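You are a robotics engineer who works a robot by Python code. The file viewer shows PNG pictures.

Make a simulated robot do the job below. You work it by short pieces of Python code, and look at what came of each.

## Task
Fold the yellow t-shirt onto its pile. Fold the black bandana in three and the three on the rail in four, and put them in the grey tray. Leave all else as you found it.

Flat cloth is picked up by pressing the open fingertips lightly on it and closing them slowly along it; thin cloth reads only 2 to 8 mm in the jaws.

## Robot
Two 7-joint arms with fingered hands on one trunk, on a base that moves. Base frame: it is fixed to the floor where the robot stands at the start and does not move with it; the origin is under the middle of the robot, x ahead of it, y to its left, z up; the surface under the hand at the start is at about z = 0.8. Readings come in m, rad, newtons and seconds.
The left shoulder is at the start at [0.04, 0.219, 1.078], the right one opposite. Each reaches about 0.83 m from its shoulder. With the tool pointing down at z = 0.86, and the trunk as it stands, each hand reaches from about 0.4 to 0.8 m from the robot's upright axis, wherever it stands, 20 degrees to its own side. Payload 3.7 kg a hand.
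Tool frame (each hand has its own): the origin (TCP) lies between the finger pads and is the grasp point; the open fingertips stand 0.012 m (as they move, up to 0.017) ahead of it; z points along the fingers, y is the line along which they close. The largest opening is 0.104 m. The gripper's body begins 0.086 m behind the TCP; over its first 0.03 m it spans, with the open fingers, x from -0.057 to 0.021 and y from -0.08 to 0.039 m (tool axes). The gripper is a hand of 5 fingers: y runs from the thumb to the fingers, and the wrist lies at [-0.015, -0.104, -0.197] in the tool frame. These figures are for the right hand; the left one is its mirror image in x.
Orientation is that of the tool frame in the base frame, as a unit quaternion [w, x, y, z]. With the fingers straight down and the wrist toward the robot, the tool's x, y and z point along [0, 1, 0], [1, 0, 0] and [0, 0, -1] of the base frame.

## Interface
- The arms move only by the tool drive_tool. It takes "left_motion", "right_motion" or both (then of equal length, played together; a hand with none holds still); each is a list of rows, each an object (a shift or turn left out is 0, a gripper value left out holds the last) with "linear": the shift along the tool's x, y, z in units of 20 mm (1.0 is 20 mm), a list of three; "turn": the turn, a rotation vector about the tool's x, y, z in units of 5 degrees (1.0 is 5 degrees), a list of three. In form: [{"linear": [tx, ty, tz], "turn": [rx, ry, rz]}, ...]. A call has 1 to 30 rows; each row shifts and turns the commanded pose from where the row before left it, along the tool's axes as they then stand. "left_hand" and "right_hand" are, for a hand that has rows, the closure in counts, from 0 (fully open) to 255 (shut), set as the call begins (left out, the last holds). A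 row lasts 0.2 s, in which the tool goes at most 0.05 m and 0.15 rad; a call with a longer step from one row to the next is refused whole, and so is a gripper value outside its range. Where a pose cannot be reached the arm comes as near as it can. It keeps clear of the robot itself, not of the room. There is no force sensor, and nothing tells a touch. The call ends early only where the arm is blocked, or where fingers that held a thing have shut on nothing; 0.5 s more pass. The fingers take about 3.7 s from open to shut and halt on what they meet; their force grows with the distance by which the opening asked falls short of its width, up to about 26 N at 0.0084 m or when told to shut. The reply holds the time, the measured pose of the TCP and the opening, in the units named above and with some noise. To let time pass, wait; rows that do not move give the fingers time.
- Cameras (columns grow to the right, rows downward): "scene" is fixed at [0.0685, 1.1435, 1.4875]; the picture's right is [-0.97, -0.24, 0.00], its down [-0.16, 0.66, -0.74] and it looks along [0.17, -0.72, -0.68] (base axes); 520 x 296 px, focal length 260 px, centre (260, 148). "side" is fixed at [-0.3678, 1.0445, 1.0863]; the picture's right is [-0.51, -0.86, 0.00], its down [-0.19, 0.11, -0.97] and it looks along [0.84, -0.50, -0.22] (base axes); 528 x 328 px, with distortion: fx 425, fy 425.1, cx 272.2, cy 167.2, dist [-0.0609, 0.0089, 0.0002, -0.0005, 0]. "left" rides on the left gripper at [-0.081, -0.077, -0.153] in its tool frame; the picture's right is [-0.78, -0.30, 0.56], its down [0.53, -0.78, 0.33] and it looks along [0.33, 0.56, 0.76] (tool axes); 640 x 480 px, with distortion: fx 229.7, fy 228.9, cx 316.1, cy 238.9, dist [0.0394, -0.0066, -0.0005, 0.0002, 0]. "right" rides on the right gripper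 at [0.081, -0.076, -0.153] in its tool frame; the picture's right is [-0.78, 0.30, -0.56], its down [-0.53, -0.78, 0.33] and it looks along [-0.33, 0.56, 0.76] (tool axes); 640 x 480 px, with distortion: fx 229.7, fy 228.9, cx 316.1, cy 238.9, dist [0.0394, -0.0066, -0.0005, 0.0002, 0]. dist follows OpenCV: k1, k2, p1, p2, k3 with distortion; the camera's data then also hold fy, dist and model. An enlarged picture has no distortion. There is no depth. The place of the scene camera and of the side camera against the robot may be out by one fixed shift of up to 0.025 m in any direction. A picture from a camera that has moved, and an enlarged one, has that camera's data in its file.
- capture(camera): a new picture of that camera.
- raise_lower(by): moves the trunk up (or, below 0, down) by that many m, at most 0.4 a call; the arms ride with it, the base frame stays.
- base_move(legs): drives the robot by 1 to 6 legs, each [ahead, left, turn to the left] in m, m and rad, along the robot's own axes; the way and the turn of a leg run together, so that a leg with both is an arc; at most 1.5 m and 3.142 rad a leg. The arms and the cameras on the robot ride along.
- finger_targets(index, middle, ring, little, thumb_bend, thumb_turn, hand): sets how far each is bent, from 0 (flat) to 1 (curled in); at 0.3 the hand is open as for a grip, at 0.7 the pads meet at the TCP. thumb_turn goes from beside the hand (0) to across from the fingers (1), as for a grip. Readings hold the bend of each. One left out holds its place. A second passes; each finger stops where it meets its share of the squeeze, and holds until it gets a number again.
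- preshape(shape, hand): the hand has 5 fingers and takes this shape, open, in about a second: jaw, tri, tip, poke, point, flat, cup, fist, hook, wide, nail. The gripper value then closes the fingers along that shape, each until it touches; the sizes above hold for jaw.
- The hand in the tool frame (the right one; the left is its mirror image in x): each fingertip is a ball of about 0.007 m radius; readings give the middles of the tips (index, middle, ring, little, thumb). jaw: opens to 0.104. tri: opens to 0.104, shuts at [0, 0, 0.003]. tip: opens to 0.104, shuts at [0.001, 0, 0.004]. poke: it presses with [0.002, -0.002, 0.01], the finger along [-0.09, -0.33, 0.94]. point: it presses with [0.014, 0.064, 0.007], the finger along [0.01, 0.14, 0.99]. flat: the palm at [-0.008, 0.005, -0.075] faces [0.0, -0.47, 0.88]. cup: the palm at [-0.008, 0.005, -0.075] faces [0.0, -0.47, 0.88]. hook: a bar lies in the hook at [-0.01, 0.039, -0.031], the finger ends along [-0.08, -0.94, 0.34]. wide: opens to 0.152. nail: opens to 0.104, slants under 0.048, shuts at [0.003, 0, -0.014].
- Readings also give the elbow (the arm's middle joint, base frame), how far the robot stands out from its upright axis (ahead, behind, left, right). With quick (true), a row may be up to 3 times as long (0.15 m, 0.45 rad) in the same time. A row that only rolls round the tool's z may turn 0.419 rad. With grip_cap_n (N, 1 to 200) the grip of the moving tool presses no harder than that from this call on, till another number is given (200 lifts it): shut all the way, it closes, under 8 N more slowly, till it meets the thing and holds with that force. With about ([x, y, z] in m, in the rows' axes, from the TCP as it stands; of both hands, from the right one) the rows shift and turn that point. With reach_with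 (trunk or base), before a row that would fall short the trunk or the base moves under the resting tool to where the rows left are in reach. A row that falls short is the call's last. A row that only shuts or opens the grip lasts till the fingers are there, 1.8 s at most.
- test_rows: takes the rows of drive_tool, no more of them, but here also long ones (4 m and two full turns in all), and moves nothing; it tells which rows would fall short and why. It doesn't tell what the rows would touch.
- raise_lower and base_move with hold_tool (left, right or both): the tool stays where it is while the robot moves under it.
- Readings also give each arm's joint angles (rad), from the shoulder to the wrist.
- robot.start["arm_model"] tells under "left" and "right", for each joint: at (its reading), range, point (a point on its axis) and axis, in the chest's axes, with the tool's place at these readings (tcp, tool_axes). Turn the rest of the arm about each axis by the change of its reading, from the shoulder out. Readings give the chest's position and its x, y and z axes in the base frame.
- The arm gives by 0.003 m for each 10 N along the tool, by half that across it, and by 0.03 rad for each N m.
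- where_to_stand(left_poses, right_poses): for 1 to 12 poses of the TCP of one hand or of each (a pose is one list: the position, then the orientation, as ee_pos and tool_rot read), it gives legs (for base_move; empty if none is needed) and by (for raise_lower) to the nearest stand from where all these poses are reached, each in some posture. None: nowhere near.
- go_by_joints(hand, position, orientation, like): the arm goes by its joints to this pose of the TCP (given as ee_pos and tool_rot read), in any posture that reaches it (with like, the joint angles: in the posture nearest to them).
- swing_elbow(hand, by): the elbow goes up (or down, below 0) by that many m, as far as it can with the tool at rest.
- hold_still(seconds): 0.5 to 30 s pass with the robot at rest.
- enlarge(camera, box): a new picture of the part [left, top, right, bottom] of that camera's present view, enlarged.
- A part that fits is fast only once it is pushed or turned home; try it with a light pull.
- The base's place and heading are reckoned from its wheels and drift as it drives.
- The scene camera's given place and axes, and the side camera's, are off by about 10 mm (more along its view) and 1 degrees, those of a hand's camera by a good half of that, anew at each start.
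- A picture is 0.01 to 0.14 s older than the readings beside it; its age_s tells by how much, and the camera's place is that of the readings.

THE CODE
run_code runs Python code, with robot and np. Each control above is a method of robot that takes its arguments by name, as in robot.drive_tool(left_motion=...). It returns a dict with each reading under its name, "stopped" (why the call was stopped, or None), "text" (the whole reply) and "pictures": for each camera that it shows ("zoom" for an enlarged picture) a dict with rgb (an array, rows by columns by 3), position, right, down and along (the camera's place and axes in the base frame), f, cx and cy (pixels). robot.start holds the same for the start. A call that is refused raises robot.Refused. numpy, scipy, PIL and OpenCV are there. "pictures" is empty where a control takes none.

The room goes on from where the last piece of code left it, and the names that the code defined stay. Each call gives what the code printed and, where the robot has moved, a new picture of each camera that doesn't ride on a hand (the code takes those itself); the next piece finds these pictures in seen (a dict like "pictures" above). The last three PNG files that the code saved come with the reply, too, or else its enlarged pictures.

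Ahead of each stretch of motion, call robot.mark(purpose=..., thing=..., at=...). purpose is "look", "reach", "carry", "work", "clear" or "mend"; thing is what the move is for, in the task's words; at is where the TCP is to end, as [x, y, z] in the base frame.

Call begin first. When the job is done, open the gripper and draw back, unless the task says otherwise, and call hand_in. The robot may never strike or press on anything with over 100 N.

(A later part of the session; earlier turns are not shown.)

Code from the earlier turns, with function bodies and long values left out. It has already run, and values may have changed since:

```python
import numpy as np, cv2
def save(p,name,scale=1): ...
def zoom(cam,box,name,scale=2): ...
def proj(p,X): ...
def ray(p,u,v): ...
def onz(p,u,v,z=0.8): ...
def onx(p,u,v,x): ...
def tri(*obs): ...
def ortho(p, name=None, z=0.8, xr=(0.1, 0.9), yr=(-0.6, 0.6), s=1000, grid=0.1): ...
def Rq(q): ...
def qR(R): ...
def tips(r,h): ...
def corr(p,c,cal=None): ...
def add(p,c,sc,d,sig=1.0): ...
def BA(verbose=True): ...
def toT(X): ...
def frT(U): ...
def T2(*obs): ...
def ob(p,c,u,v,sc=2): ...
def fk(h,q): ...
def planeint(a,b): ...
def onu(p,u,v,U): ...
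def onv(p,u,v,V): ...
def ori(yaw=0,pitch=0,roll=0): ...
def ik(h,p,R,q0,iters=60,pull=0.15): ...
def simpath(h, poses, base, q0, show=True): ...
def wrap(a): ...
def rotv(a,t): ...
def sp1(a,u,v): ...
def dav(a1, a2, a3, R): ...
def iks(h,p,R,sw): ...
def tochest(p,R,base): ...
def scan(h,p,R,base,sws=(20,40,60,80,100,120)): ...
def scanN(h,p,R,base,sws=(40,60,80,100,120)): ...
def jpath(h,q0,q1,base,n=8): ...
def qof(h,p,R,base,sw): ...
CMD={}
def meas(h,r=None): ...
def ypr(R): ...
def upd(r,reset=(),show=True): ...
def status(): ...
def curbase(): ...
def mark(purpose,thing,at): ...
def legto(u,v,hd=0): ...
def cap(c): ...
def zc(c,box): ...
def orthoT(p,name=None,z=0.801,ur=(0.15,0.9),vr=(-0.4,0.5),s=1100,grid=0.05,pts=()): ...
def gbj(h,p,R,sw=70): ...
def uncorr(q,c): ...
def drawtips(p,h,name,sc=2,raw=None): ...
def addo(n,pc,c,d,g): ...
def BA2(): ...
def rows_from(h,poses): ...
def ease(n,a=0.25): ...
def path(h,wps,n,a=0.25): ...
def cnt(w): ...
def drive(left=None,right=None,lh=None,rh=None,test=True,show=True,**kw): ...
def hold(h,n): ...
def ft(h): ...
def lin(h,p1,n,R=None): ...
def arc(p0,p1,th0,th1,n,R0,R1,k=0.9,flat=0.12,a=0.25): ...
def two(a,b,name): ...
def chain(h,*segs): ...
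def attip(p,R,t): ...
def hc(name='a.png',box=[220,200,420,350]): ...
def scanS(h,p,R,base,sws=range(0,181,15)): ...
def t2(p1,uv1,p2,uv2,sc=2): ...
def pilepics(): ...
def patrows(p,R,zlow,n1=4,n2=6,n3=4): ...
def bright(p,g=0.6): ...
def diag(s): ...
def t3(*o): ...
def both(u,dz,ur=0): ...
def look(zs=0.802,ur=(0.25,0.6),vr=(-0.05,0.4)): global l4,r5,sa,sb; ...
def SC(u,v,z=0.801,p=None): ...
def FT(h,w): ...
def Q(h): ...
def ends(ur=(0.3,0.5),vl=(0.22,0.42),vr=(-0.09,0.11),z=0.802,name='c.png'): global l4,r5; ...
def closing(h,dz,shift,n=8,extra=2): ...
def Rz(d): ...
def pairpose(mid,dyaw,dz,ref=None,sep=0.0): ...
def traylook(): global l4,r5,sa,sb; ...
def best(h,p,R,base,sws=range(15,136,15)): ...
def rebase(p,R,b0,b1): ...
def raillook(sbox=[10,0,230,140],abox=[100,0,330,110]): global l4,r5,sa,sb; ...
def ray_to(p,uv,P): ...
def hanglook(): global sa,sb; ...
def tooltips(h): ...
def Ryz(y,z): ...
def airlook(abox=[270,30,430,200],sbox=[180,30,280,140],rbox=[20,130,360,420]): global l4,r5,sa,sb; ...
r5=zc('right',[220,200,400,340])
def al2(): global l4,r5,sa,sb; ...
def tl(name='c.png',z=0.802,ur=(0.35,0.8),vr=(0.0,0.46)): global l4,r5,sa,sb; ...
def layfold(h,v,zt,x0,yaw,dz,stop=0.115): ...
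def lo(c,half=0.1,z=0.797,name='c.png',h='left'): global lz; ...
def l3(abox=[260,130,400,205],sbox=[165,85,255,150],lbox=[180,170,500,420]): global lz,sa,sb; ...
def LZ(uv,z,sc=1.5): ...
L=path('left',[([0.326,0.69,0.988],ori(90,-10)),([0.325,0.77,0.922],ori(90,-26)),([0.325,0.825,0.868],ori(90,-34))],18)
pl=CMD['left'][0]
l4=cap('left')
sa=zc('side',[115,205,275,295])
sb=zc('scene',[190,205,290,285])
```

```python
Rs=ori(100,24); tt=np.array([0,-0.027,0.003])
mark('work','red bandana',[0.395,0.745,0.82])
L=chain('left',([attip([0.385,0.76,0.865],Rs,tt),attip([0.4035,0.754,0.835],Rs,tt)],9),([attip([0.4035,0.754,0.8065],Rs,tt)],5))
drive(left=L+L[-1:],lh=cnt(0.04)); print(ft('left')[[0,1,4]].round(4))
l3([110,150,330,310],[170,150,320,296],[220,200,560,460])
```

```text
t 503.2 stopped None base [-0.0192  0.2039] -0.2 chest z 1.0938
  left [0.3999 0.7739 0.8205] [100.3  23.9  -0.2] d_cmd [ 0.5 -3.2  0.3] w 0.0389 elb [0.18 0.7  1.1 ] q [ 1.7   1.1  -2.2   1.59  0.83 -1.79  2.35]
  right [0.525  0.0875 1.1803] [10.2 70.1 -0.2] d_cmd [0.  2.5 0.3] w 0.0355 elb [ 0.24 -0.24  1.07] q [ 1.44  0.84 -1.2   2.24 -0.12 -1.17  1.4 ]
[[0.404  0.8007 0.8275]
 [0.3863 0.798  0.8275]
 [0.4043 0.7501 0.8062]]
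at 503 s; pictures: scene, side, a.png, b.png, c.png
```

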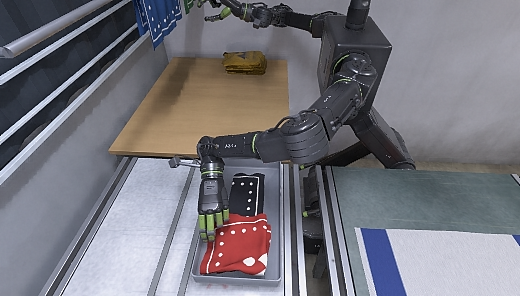

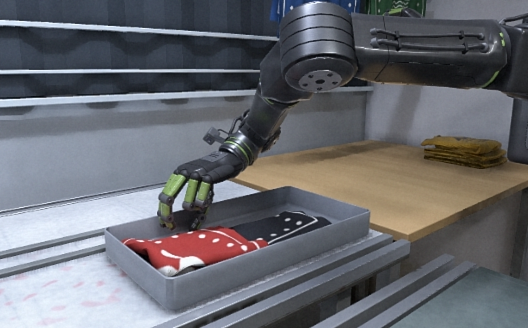

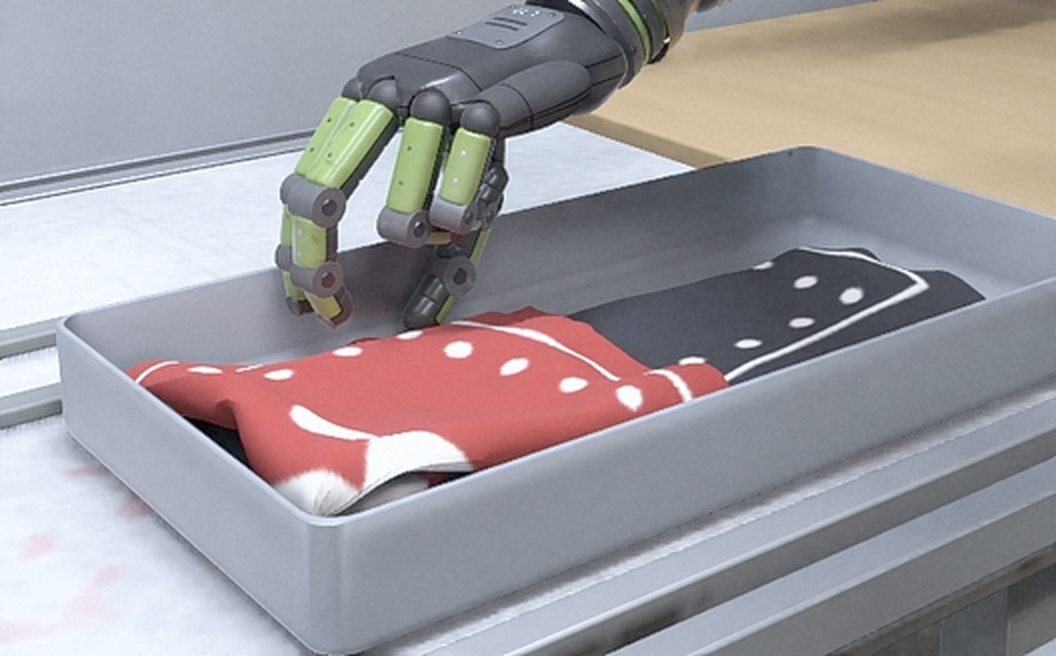

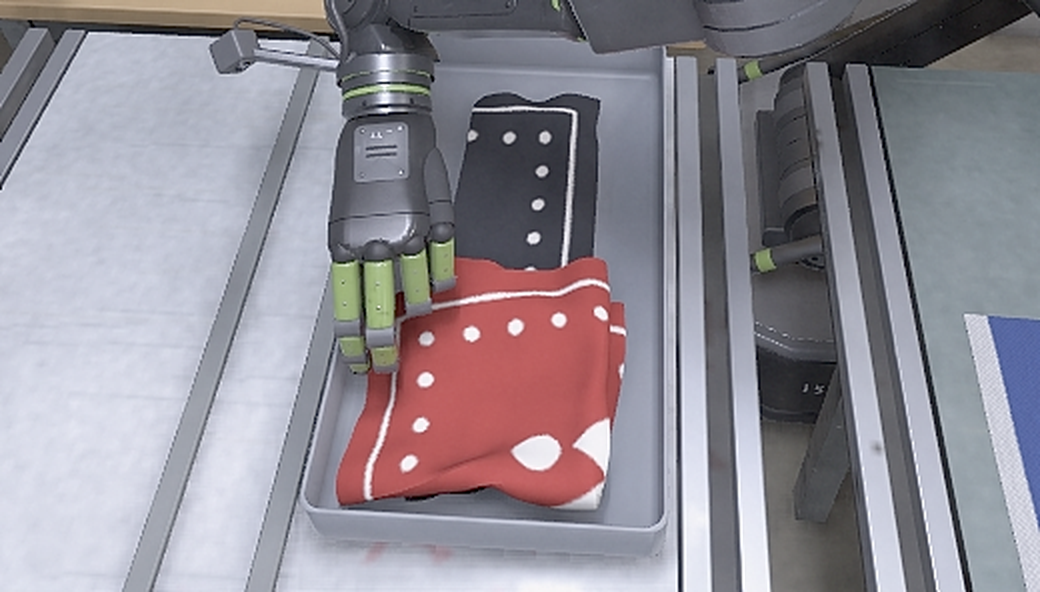

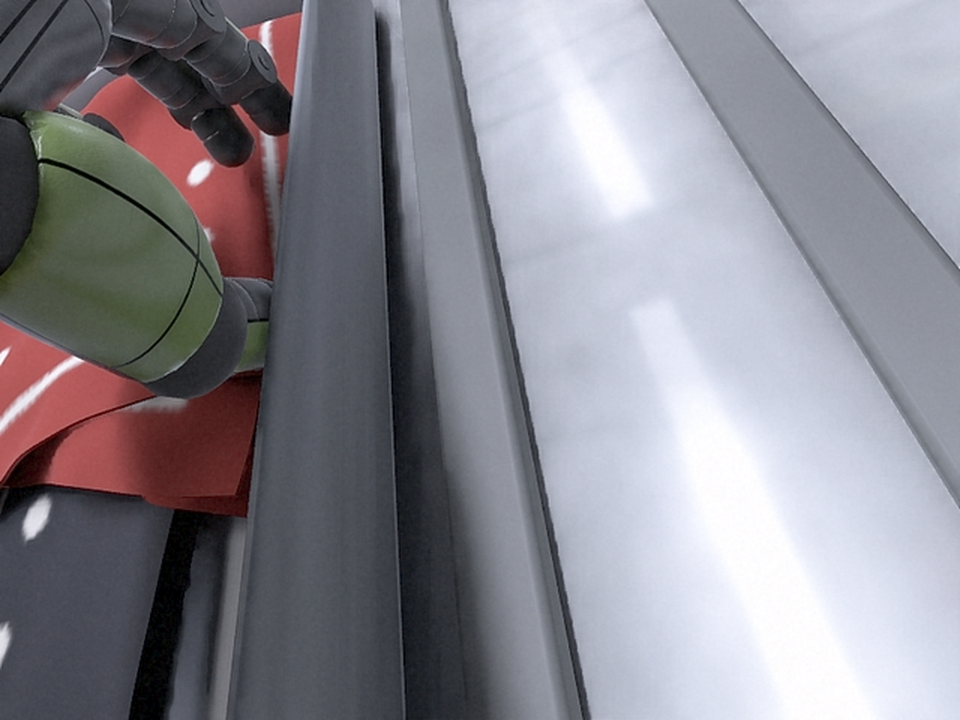

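```python
p0,R0_c=CMD['left']
drive(left=lin('left',p0+[0,0,-0.003],2)+[(p0+[0,0,-0.003],R0_c)])
drive(left=path('left',[(p0+[-0.008,-0.027,-0.003],None)],7))
drive(left=path('left',[(p0+[-0.010,-0.029,0.025],None),([0.35,0.76,0.915],ori(88,8))],9))
l3([110,150,330,310],[170,150,320,296],[220,160,560,440])
```

```text
t 504.1 stopped None base [-0.0192  0.2039] -0.2 chest z 1.0938
  left [0.3999 0.7731 0.8194] [100.3  23.7  -0.3] d_cmd [ 0.4 -4.   2.2] w 0.0411 elb [0.18 0.7  1.1 ] q [ 1.7   1.1  -2.2   1.59  0.83 -1.78  2.35]
  right [0.5252 0.0868 1.1799] [10.1 70.1 -0.1] d_cmd [ 0.2  1.8 -0.1] w 0.0355 elb [ 0.24 -0.24  1.07] q [ 1.44  0.84 -1.2   2.24 -0.12 -1.17  1.4 ]
t 506.0 stopped None base [-0.0192  0.2039] -0.2 chest z 1.0961
  left [0.3927 0.7496 0.8198] [100.8  23.9  -0.7] d_cmd [ 1.3 -0.5  2.6] w 0.0411 elb [0.18 0.69 1.1 ] q [ 1.69  1.08 -2.2   1.66  0.85 -1.84  2.43]
  right [0.5254 0.0878 1.1802] [10.2 70.1 -0.2] d_cmd [0.4 2.8 0.2] w 0.0355 elb [ 0.24 -0.24  1.07] q [ 1.43  0.84 -1.21  2.24 -0.13 -1.17  1.41]
t 508.3 stopped None base [-0.0192  0.2039] -0.2 chest z 1.096
  left [0.3499 0.7581 0.9137] [88.2  7.7 -0.3] d_cmd [-0.1 -1.9 -1.3] w 0.0409 elb [0.06 0.74 1.1 ] q [ 2.01  1.51 -2.03  1.96  0.86 -1.83  1.9 ]
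  right [0.5255 0.0883 1.1801] [10.2 70.1 -0.2] d_cmd [0.5 3.3 0.1] w 0.0355 elb [ 0.24 -0.24  1.07] q [ 1.43  0.84 -1.21  2.24 -0.13 -1.17  1.41]
at 508 s; pictures: scene, side, a.png, b.png, c.png
```

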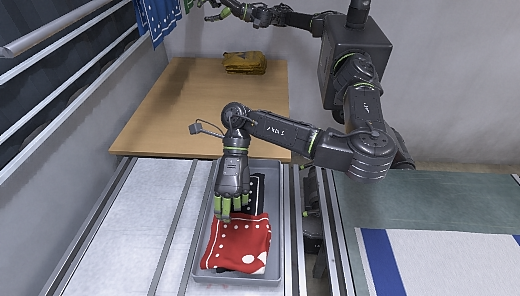

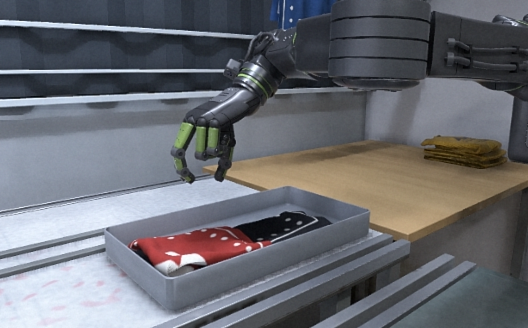

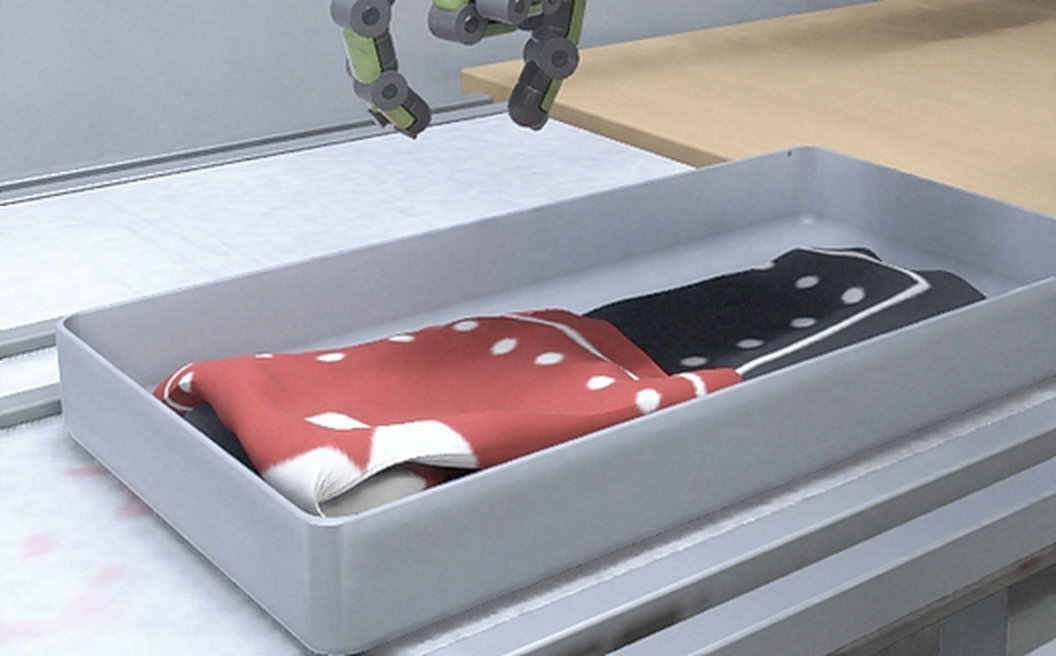

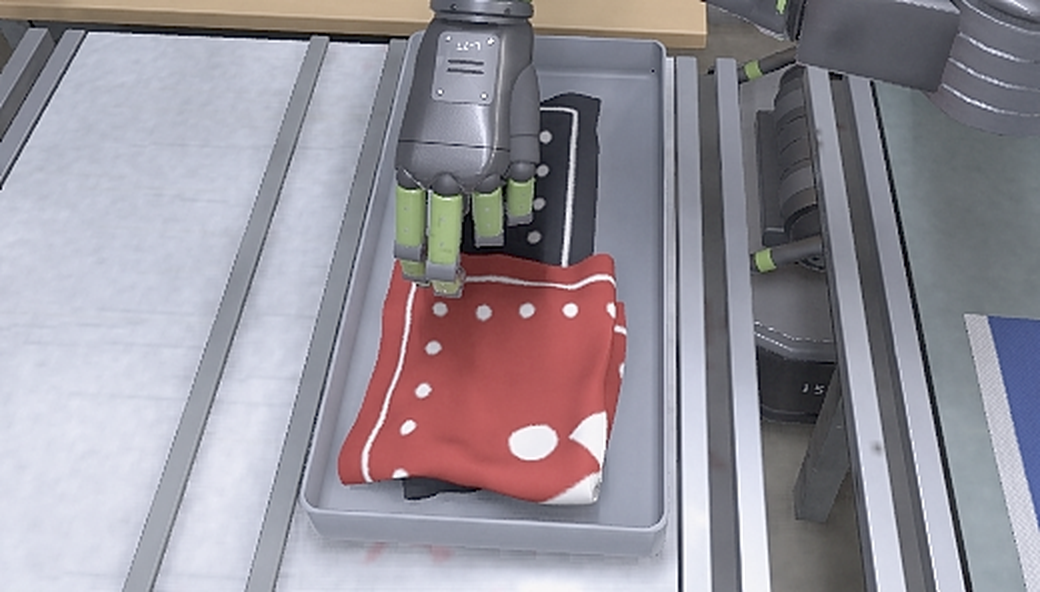

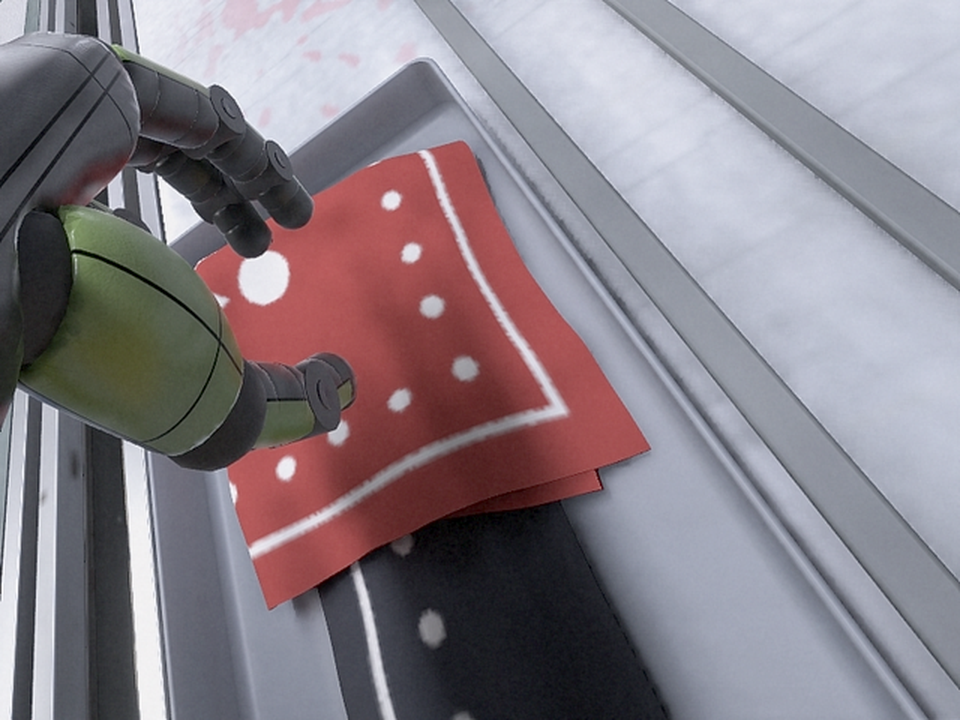

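```python
RL=ori(-4,124); RR=ori(4,124)
gL=np.array([0.613,0.368,1.163]); gR=np.array([0.613,0.120,1.180])
preL=gL-[0.055,0,0.014]; preR=gR-[0.055,0,0.014]
L=path('left',[([0.42,0.60,1.02],ori(45,40)),([0.50,0.44,1.11],ori(10,88)),(preL,RL)],26)
R=hold('right',12)+path('right',[(preR,RR)],14)
ql=simpath('left',L[3::4]+[(gL,RL)],curbase(),Q('left')); qr=simpath('right',R[15::5]+[(gR,RR)],curbase(),Q('right'))
print(robot.test_rows(left_motion=rows_from('left',L),right_motion=rows_from('right',R))['text'][:100])
```

```text
left [0.368 0.717 0.944] err 0.000 q [ 1.98  1.47 -1.98  2.13  0.72 -1.87  1.89] elb [0.07 0.73 1.11] wr [0.31 0.57 1.1 ]
left [0.402 0.639 0.996] err 0.000 q [ 1.94  1.35 -1.93  2.36  0.47 -1.91  1.81] elb [0.1  0.73 1.12] wr [0.28 0.49 1.11]
left [0.44  0.557 1.046] err 0.000 q [ 1.86  1.21 -1.95  2.48  0.04 -1.89  1.78] elb [0.15 0.71 1.13] wr [0.25 0.44 1.08]
left [0.478 0.477 1.09 ] err 0.000 q [ 1.67  1.08 -1.95  2.4  -0.54 -1.77  1.8 ] elb [0.18 0.69 1.11] wr [0.27 0.42 1.04]
left [0.519 0.413 1.125] err 0.000 q [ 1.5   0.93 -1.88  2.08 -1.08 -1.62  1.99] elb [0.22 0.66 1.08] wr [0.34 0.41 0.99]
left [0.55  0.376 1.145] err 0.000 q [ 1.4   0.73 -1.79  1.69 -1.4  -1.64  2.25] elb [0.26 0.62 1.05] wr [0.43 0.39 0.96]
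left [0.613 0.368 1.163] err 0.000 q [ 1.39  0.56 -1.72  1.3  -1.44 -1.58  2.48] elb [0.29 0.57 1.05] wr [0.51 0.39 0.97]
right [0.533 0.093 1.177] err 0.000 q [ 1.29  0.78 -1.24  2.18 -0.57 -1.14  1.55] elb [ 0.25 -0.23  1.04] wr [0.33 0.05 1.1 ]
right [0.547 0.109 1.171] err 0.000 q [ 1.13  0.62 -1.29  1.87 -1.31 -1.18  1.9 ] elb [ 0.26 -0.19  0.99] wr [0.39 0.08 1.01]
right [0.558 0.12  1.166] err 0.000 q [ 1.13  0.46 -1.34  1.52 -1.69 -1.38  2.17] elb [ 0.28 -0.14  0.98] wr [0.45 0.1  0.97]
right [0.613 0.12  1.18 ] err 0.000 q [ 1.21  0.35 -1.34  1.24 -1.68 -1.35  2.33] elb [ 0.3  -0.11  0.99] wr [0.51 0.1  0.98]
every row is in reach
left fingertips at the last pose, as now bent (base frame): [[0.482, 0.441, 1.
at 508 s; pictures: scene, side
```

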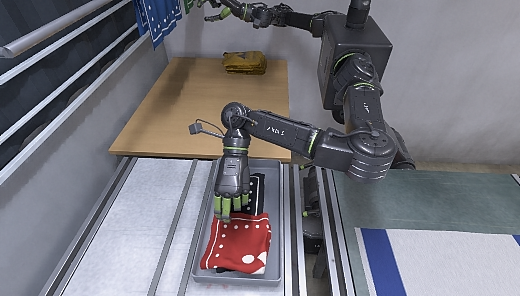

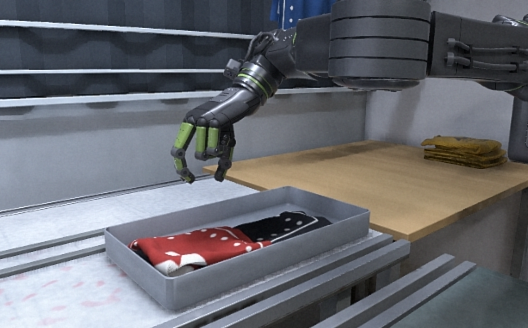

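```python
mark('reach','blue bandana',gL)
drive(left=L,right=R,lh=cnt(0.066),rh=cnt(0.066),grip_cap_n=10)
raillook([125,0,225,62],[255,0,435,70])
```

```text
t 514.5 stopped None base [-0.0192  0.2039] -0.2 chest z 1.0894
  left [0.5589 0.3659 1.1487] [176.2  55.9 179.9] d_cmd [ 0.9 -2.1 -0.3] w 0.0653 elb [0.28 0.6  1.06] q [ 1.49  0.65 -1.91  1.58 -1.39 -1.74  2.32]
  right [0.559  0.1201 1.1656] [-176.    56.2 -179.8] d_cmd [ 1.   0.1 -0.4] w 0.0655 elb [ 0.29 -0.14  0.98] q [ 1.16  0.47 -1.36  1.54 -1.66 -1.38  2.16]
at 515 s; pictures: scene, side, b.png, a.png, c.png
```

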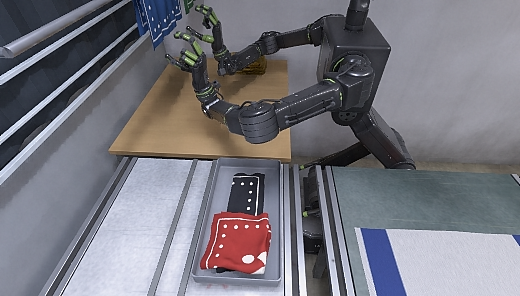

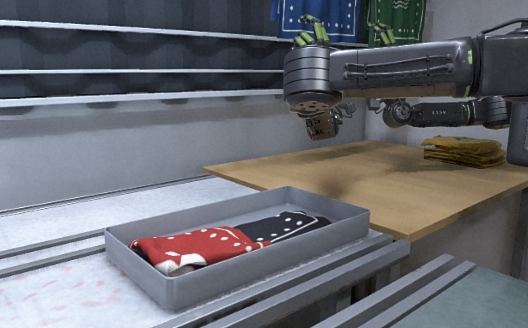

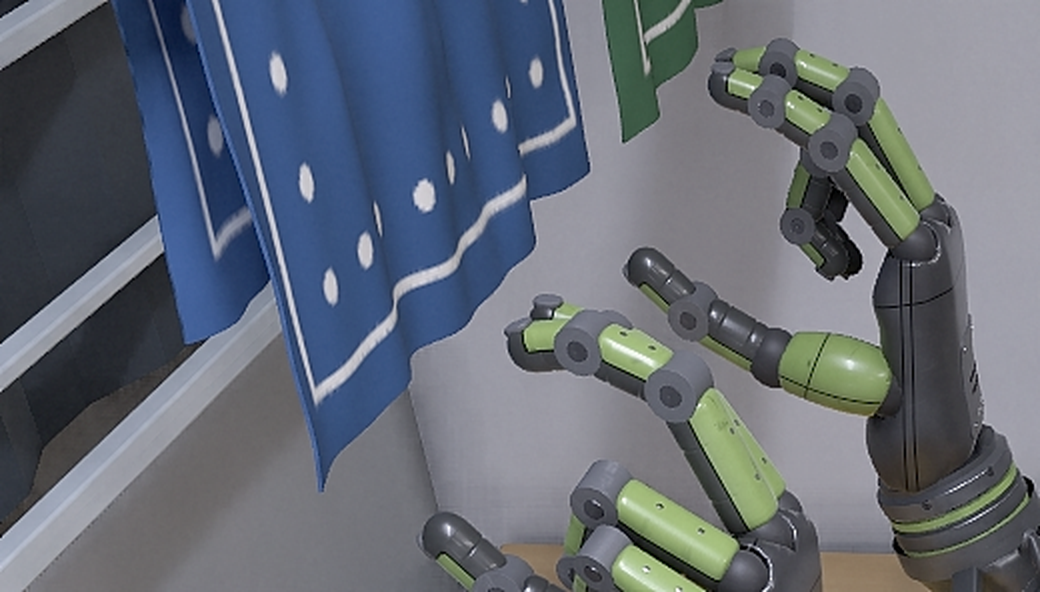

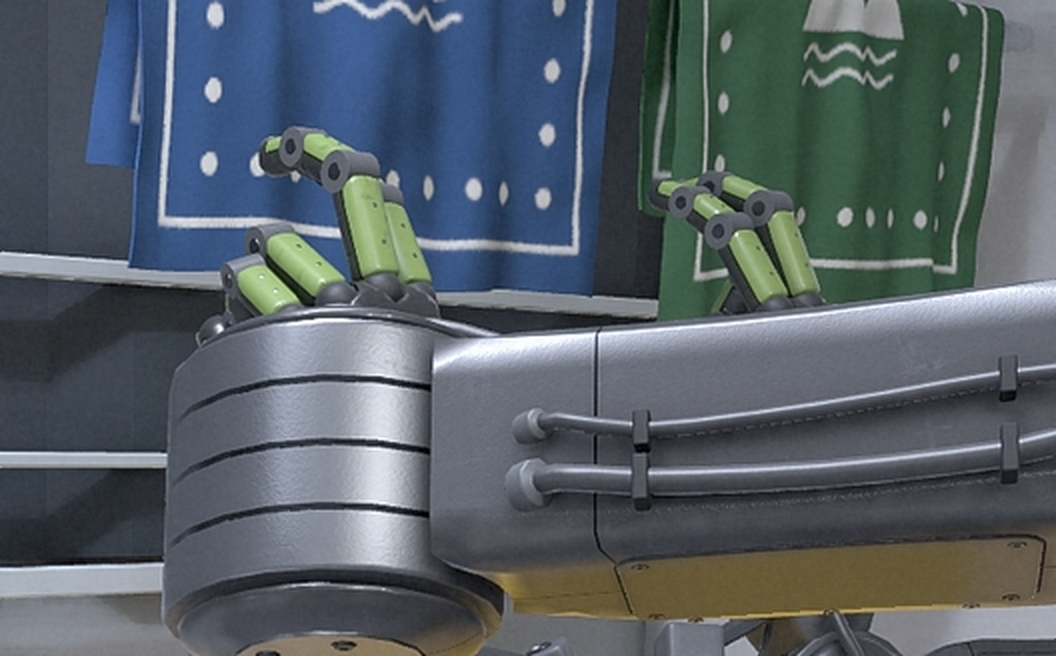

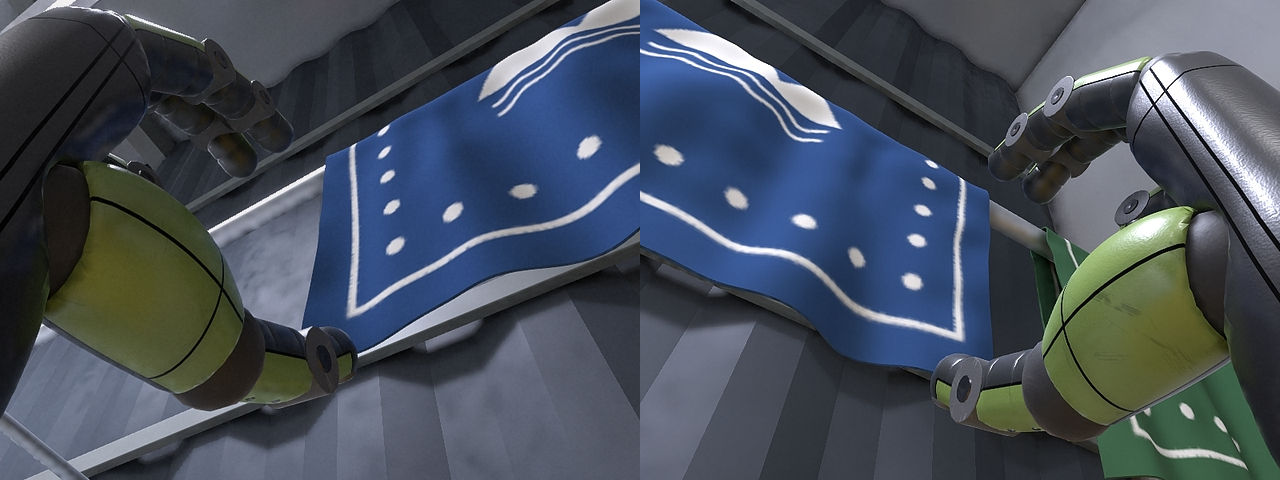

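```python
status()
print(CMD)
```

```text
t 514.5 stopped None base [-0.0192  0.2039] -0.2 chest z 1.0894
  left [0.5589 0.3659 1.1487] [176.2  55.9 179.9] d_cmd [ 0.9 -2.1 -0.3] w 0.0653 elb [0.28 0.6  1.06] q [ 1.49  0.65 -1.91  1.58 -1.39 -1.74  2.32]
  right [0.559  0.1201 1.1656] [-176.    56.2 -179.8] d_cmd [ 1.   0.1 -0.4] w 0.0655 elb [ 0.29 -0.14  0.98] q [ 1.16  0.47 -1.36  1.54 -1.66 -1.38  2.16]
{'left': (array([0.558, 0.368, 1.149]), array([[ 6.97564737e-02, -5.57830738e-01,  8.27018079e-01],
       [ 9.97564050e-01,  3.90073251e-02, -5.78307377e-02],
       [-1.11022302e-16,  8.29037573e-01,  5.59192903e-01]])), 'right': (array([0.558, 0.12 , 1.166]), array([[-6.97564737e-02, -5.57830738e-01,  8.27018079e-01],
       [ 9.97564050e-01, -3.90073251e-02,  5.78307377e-02],
       [ 1.11022302e-16,  8.29037573e-01,  5.59192903e-01]]))}
at 515 s; pictures: none, as the robot has not moved
```

```python
print('sb box',sb['rgb'].shape,sb['f'],sb['cx'],sb['cy'],' sa',sa['rgb'].shape,sa['f'],sa['cx'],sa['cy'],' l4',l4['rgb'].shape,l4['f'])
save(bright(sb,0.8),'b.png',2); save(bright(sa,0.8),'a.png',2); two(l4,r5,'c.png')
print(ft('left').round(3)); print(ft('right').round(3))
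```

```text
sb box (296, 520, 3) 1240.8 665.8 706.6  sa (328, 528, 3) 1223.9 50.0 507.7  l4 (480, 640, 3) 528.5
[[0.539 0.358 1.184]
 [0.541 0.376 1.184]
 [0.518 0.394 1.112]
 [0.515 0.406 1.107]
 [0.584 0.364 1.117]]
[[0.539 0.127 1.201]
 [0.541 0.109 1.201]
 [0.518 0.092 1.129]
 [0.515 0.08  1.124]
 [0.584 0.121 1.133]]
at 515 s; pictures: b.png, a.png, c.png
```

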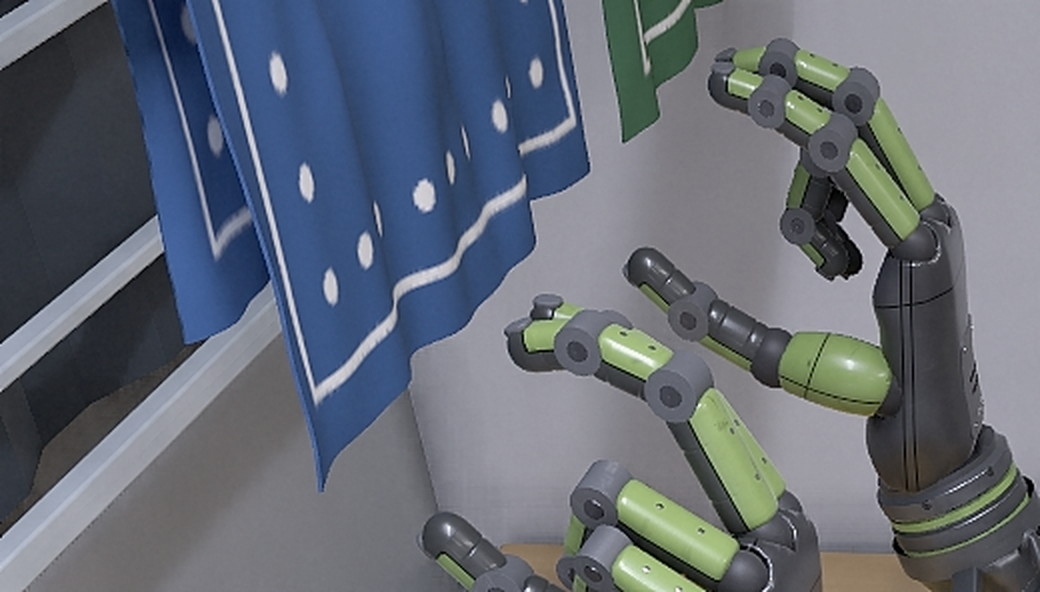

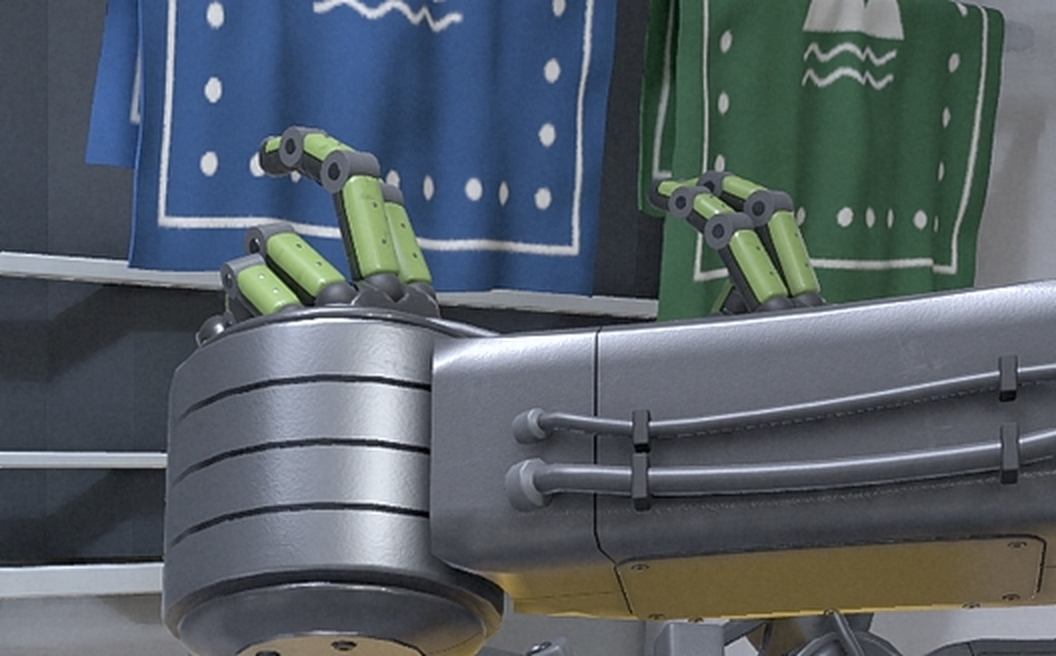

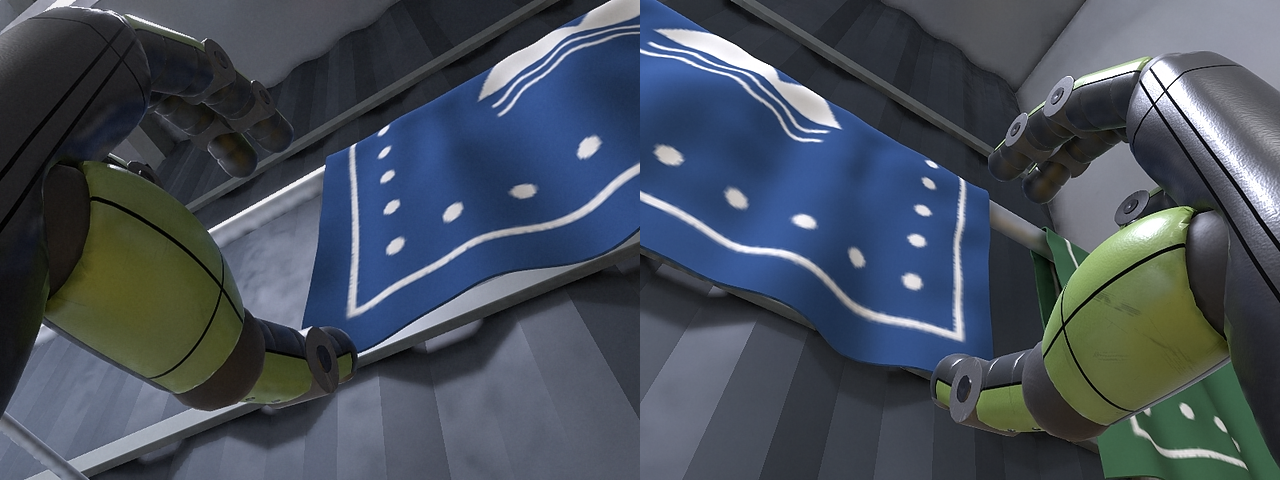

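```python
def P(n,x): print(n,np.round(x[0],4),np.round(x[1],4))
P('Lc',t2(sb,(321,491),sa,(128,266))); P('Lline',t2(sb,(317,400),sa,(162,221)))
P('Rc',t2(sb,(589,173),sa,(591,290))); P('Rline',t2(sb,(574,120),sa,(575,249)))
P('L mid tip',t2(sb,(528,345),sa,(275,157))); print(' told',ft('left')[1])
P('R idx tip',t2(sb,(730,88),sa,(664,195))); print(' told',ft('right')[0])
P('Lline l4+sb',T2((l4,351,316),(sb,317/2,400/2))); P('Lline l4+sa',T2((l4,351,316),(sa,162/2,221/2)))
P('Rline r5+sb',T2((r5,319,336),(sb,574/2,120/2))); P('Rline r5+sa',T2((r5,319,336),(sa,575/2,249/2)))
print('proj thumbs',proj(sb,frT(ft('left')[4]))*2,proj(sb,frT(ft('right')[4]))*2)
print('thumb in hand cams',proj(l4,frT(ft('left')[4])),proj(r5,frT(ft('right')[4])))
print('idx in hand cams',proj(l4,frT(ft('left')[0])),proj(r5,frT(ft('right')[0])))
P('back Lc',t2(sb,(186,343),sa,(86,162)))
```

```text
Lc [0.611  0.3861 1.1525] [0.0004 0.0004]
Lline [0.6147 0.3643 1.1717] [0.0002 0.0002]
Rc [0.6117 0.0864 1.154 ] [0.0022 0.0022]
Rline [0.6116 0.0975 1.1744] [0.0002 0.0002]
L mid tip [0.5434 0.3683 1.1914] [0.0004 0.0004]
 told [0.5408 0.3761 1.1841]
R idx tip [0.5422 0.1207 1.1933] [0.0005 0.0005]
 told [0.5394 0.1274 1.2013]
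Lline l4+sb [0.6139 0.3725 1.1713] [0.0044 0.0044]
Lline l4+sa [0.6114 0.3714 1.1682] [0.0041 0.0041]
Rline r5+sb [0.6069 0.1055 1.178 ] [0.0018 0.0018]
Rline r5+sa [0.6019 0.1082 1.1734] [0.0009 0.0009]
proj thumbs [456.39719947 574.69359322] [647.77466223 256.37265167]
thumb in hand cams [331.28356729 359.66342212] [312.62247052 383.62373663]
idx in hand cams [280.04916411 136.92640491] [361.91525414 163.48887173]
back Lc [0.6397 0.385  1.1957] [0.0003 0.0003]
at 515 s; pictures: none, as the robot has not moved
```

```python
RL=ori(-4,124); RR=ori(4,124)
gL=np.array([0.616,0.368,1.167]); gR=np.array([0.613,0.109,1.186])
mark('reach','blue bandana on the rail',gL)
d=np.array([0.008,0,0.014])
L=path('left',[(gL-d,RL),(gL,RL)],7); R_=path('right',[(gR-d,RR),(gR,RR)],7)
drive(left=L,right=R_)
drive(left=hold('left',12),right=hold('right',12),lh=255,rh=255,grip_cap_n=10)
raillook()
print(tooltips('left'),tooltips('right'))
```

```text
t 516.3 stopped None base [-0.0192  0.2039] -0.2 chest z 1.0894
  left [0.6175 0.3666 1.1675] [ 176.1   56.  -180. ] d_cmd [ 1.5 -1.4  0.5] w 0.0653 elb [0.3  0.57 1.06] q [ 1.49  0.54 -1.84  1.31 -1.34 -1.63  2.48]
  right [0.6139 0.1097 1.1859] [-175.8   56.1 -180. ] d_cmd [ 0.9  0.7 -0.1] w 0.0655 elb [ 0.3  -0.12  1.  ] q [ 1.23  0.4  -1.34  1.29 -1.66 -1.33  2.33]
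t 521.7 stopped None base [-0.0192  0.2039] -0.2 chest z 1.0894
  left [0.6173 0.3664 1.1673] [ 176.1   56.  -180. ] d_cmd [ 1.3 -1.6  0.3] w 0.0 elb [0.3  0.57 1.06] q [ 1.49  0.54 -1.84  1.31 -1.34 -1.64  2.48]
  right [0.6139 0.1096 1.1855] [-175.8   56.2  180. ] d_cmd [ 0.9  0.6 -0.5] w 0.0 elb [ 0.3  -0.12  1.  ] q [ 1.23  0.4  -1.34  1.29 -1.66 -1.33  2.33]
[[-0.0095  0.0011  0.0046]
 [ 0.0088  0.0032  0.0048]
 [ 0.025  -0.0049 -0.0648]
 [ 0.0363 -0.0057 -0.0701]
 [-0.0004 -0.0084  0.0042]] [[ 0.0087  0.001   0.0043]
 [-0.01    0.0015  0.0057]
 [-0.025  -0.0041 -0.0657]
 [-0.0369 -0.0061 -0.0704]
 [ 0.     -0.0092  0.0042]]
at 522 s; pictures: scene, side, b.png, a.png, c.png
```

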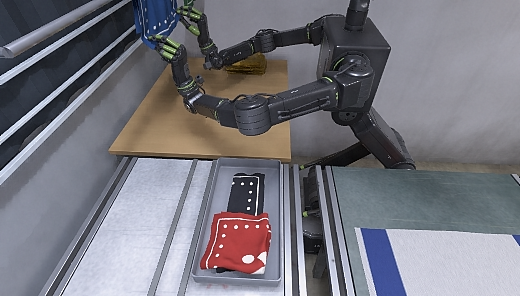

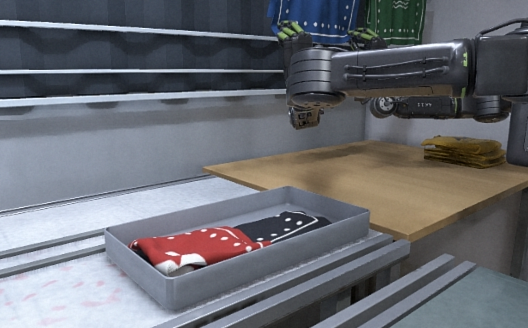

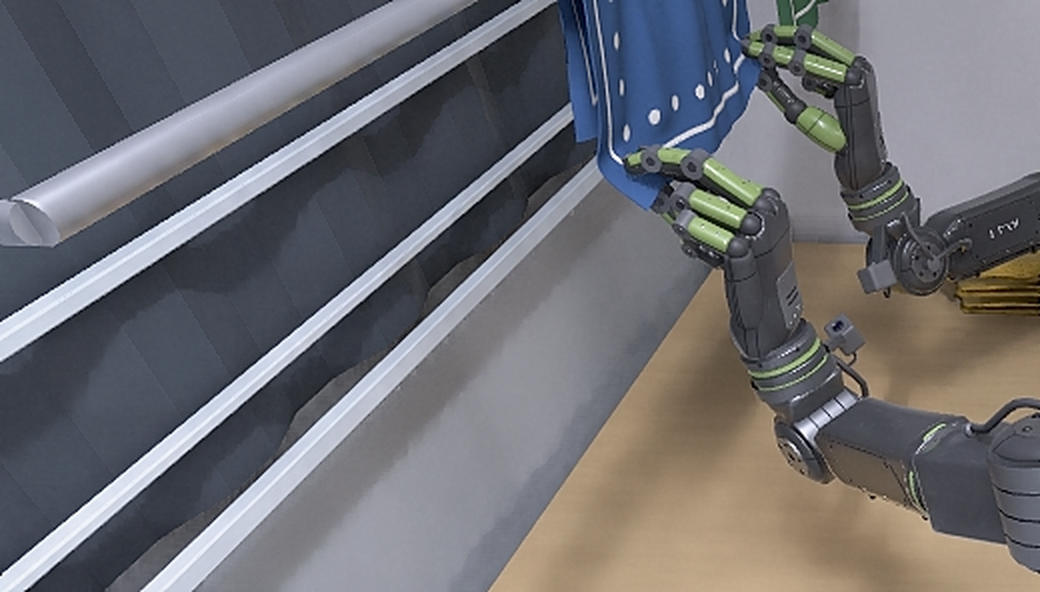

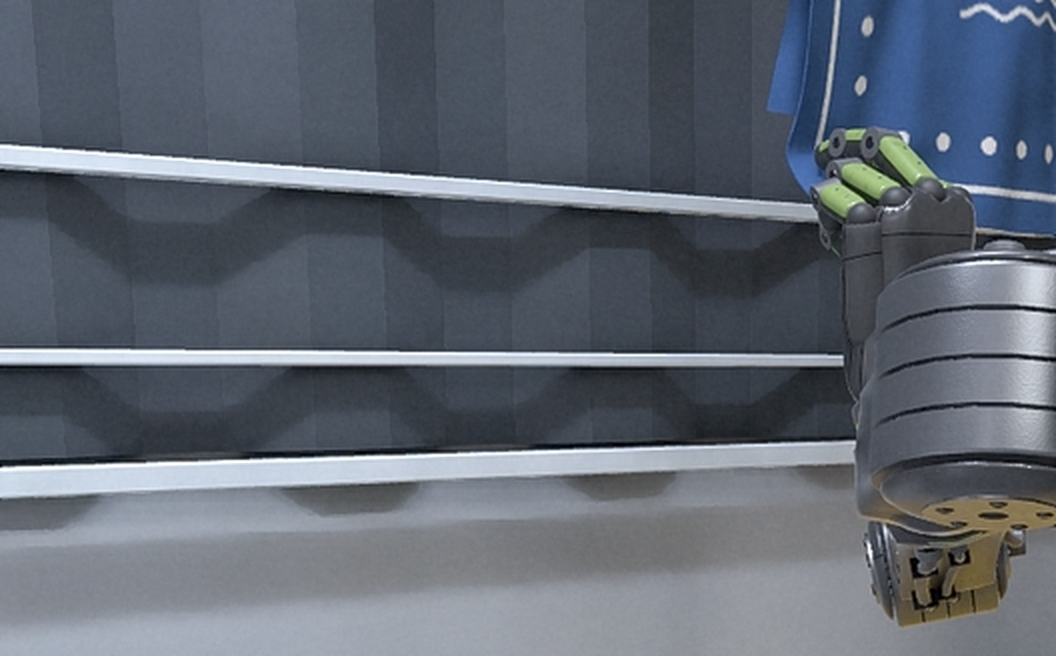

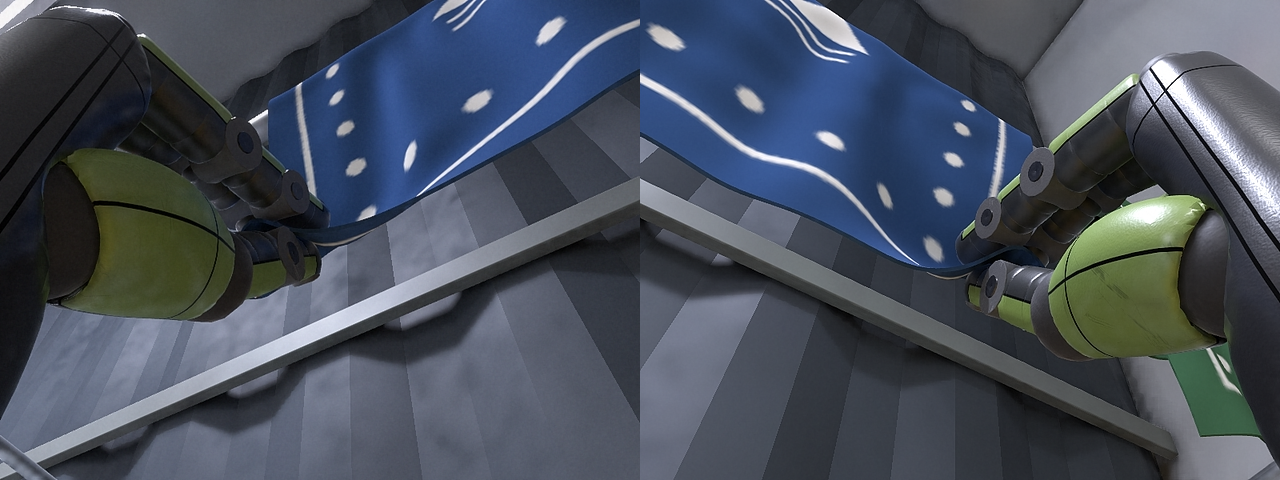

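```python
vl,vr=0.368,0.109
def pull(v,dv,yaw,dz):
    return [([0.535,v,1.235+dz],ori(yaw,108)),([0.485,v+dv*0.3,1.36+dz],ori(yaw,88)),([0.405,v+dv,1.50+dz],ori(yaw,70))]
L=path('left',pull(vl,-0.008,-4,0),24); R_=path('right',pull(vr,-0.008,4,0.017),24)
mark('carry','blue bandana off the rail',L[-1][0])
drive(left=L,right=R_)
sa=zc('side',[250,0,500,160]); save(bright(sa,0.8),'a.png',2); sb=zc('scene',[130,0,330,120]); save(bright(sb,0.8),'b.png',2); l4,r5=hc('c.png',[190,170,470,380])
print(tooltips('left')[[0,1,4]],tooltips('right')[[0,1,4]])
```

```text
t 527.1 stopped None base [-0.0192  0.2039] -0.2 chest z 1.0893
  left [0.4051 0.3581 1.4999] [-3.5 70.1 -0.3] d_cmd [ 0.1 -1.9 -0.1] w 0.0 elb [0.14 0.62 1.3 ] q [ 2.63  0.76 -1.44  1.78  0.93 -1.23  1.09]
  right [0.4049 0.1008 1.5171] [ 4.2 70.2  0. ] d_cmd [-0.1 -0.2  0.1] w 0.0 elb [ 0.25 -0.13  1.28] q [ 2.21  0.4  -0.8   1.67  0.57 -1.57  0.8 ]
[[-0.009   0.0021  0.0035]
 [ 0.0084  0.0032  0.0062]
 [ 0.001  -0.0066  0.0038]] [[ 0.0085  0.002   0.0038]
 [-0.01    0.0015  0.0057]
 [ 0.0007 -0.0082  0.0043]]
at 530 s; pictures: scene, side, a.png, b.png, c.png
```

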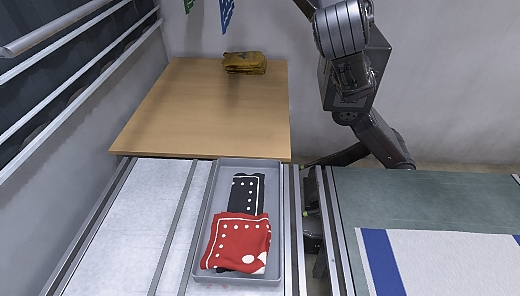

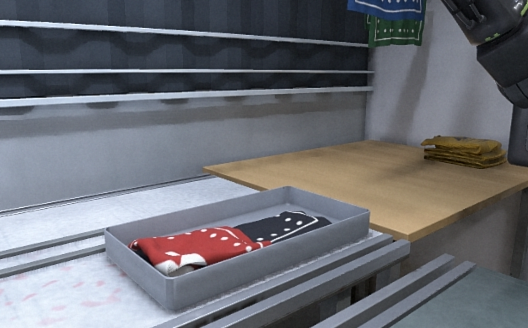

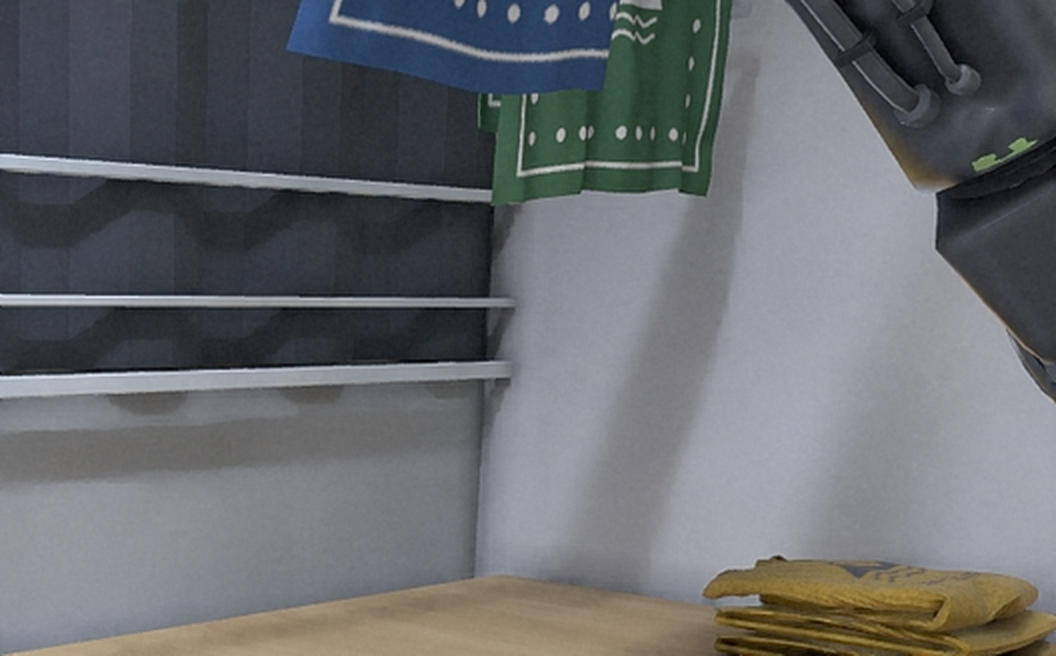

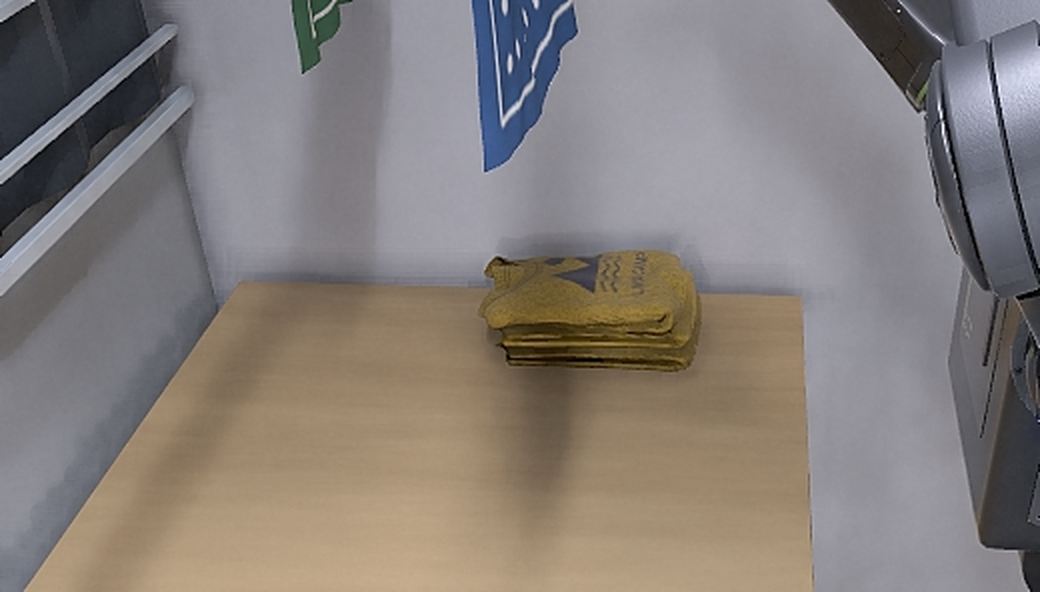

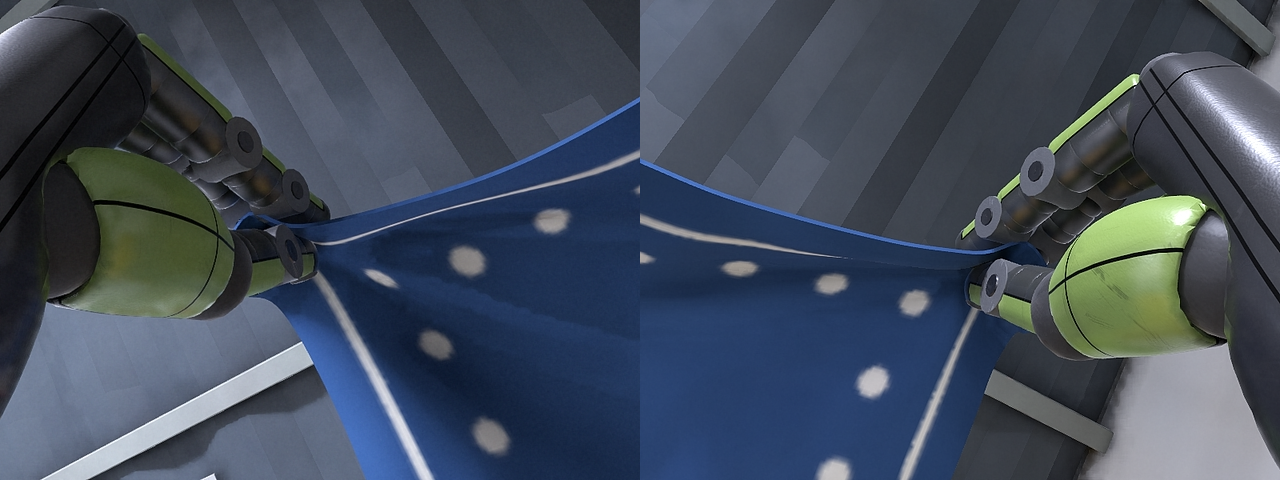

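```python
P('Lc',t2(sb,(486,171),sa,(287,49))); P('Rc',t2(sb,(577,33),sa,(602,89))); P('Lline',t2(sb,(504,126),sa,(333,20)))
```

```text
Lc [0.4034 0.4457 1.2094] [0.021 0.021]
Rc [0.3851 0.2091 1.2096] [0.0227 0.0227]
Lline [0.3965 0.422  1.2242] [0.0207 0.0207]
at 530 s; pictures: none, as the robot has not moved
```

```python
sa=zc('side',[250,0,500,160]); save(bright(sa,0.8),'a.png',2); sb=zc('scene',[130,0,330,120]); save(bright(sb,0.8),'b.png',2)
```

```text
at 533 s; pictures: a.png, b.png
```

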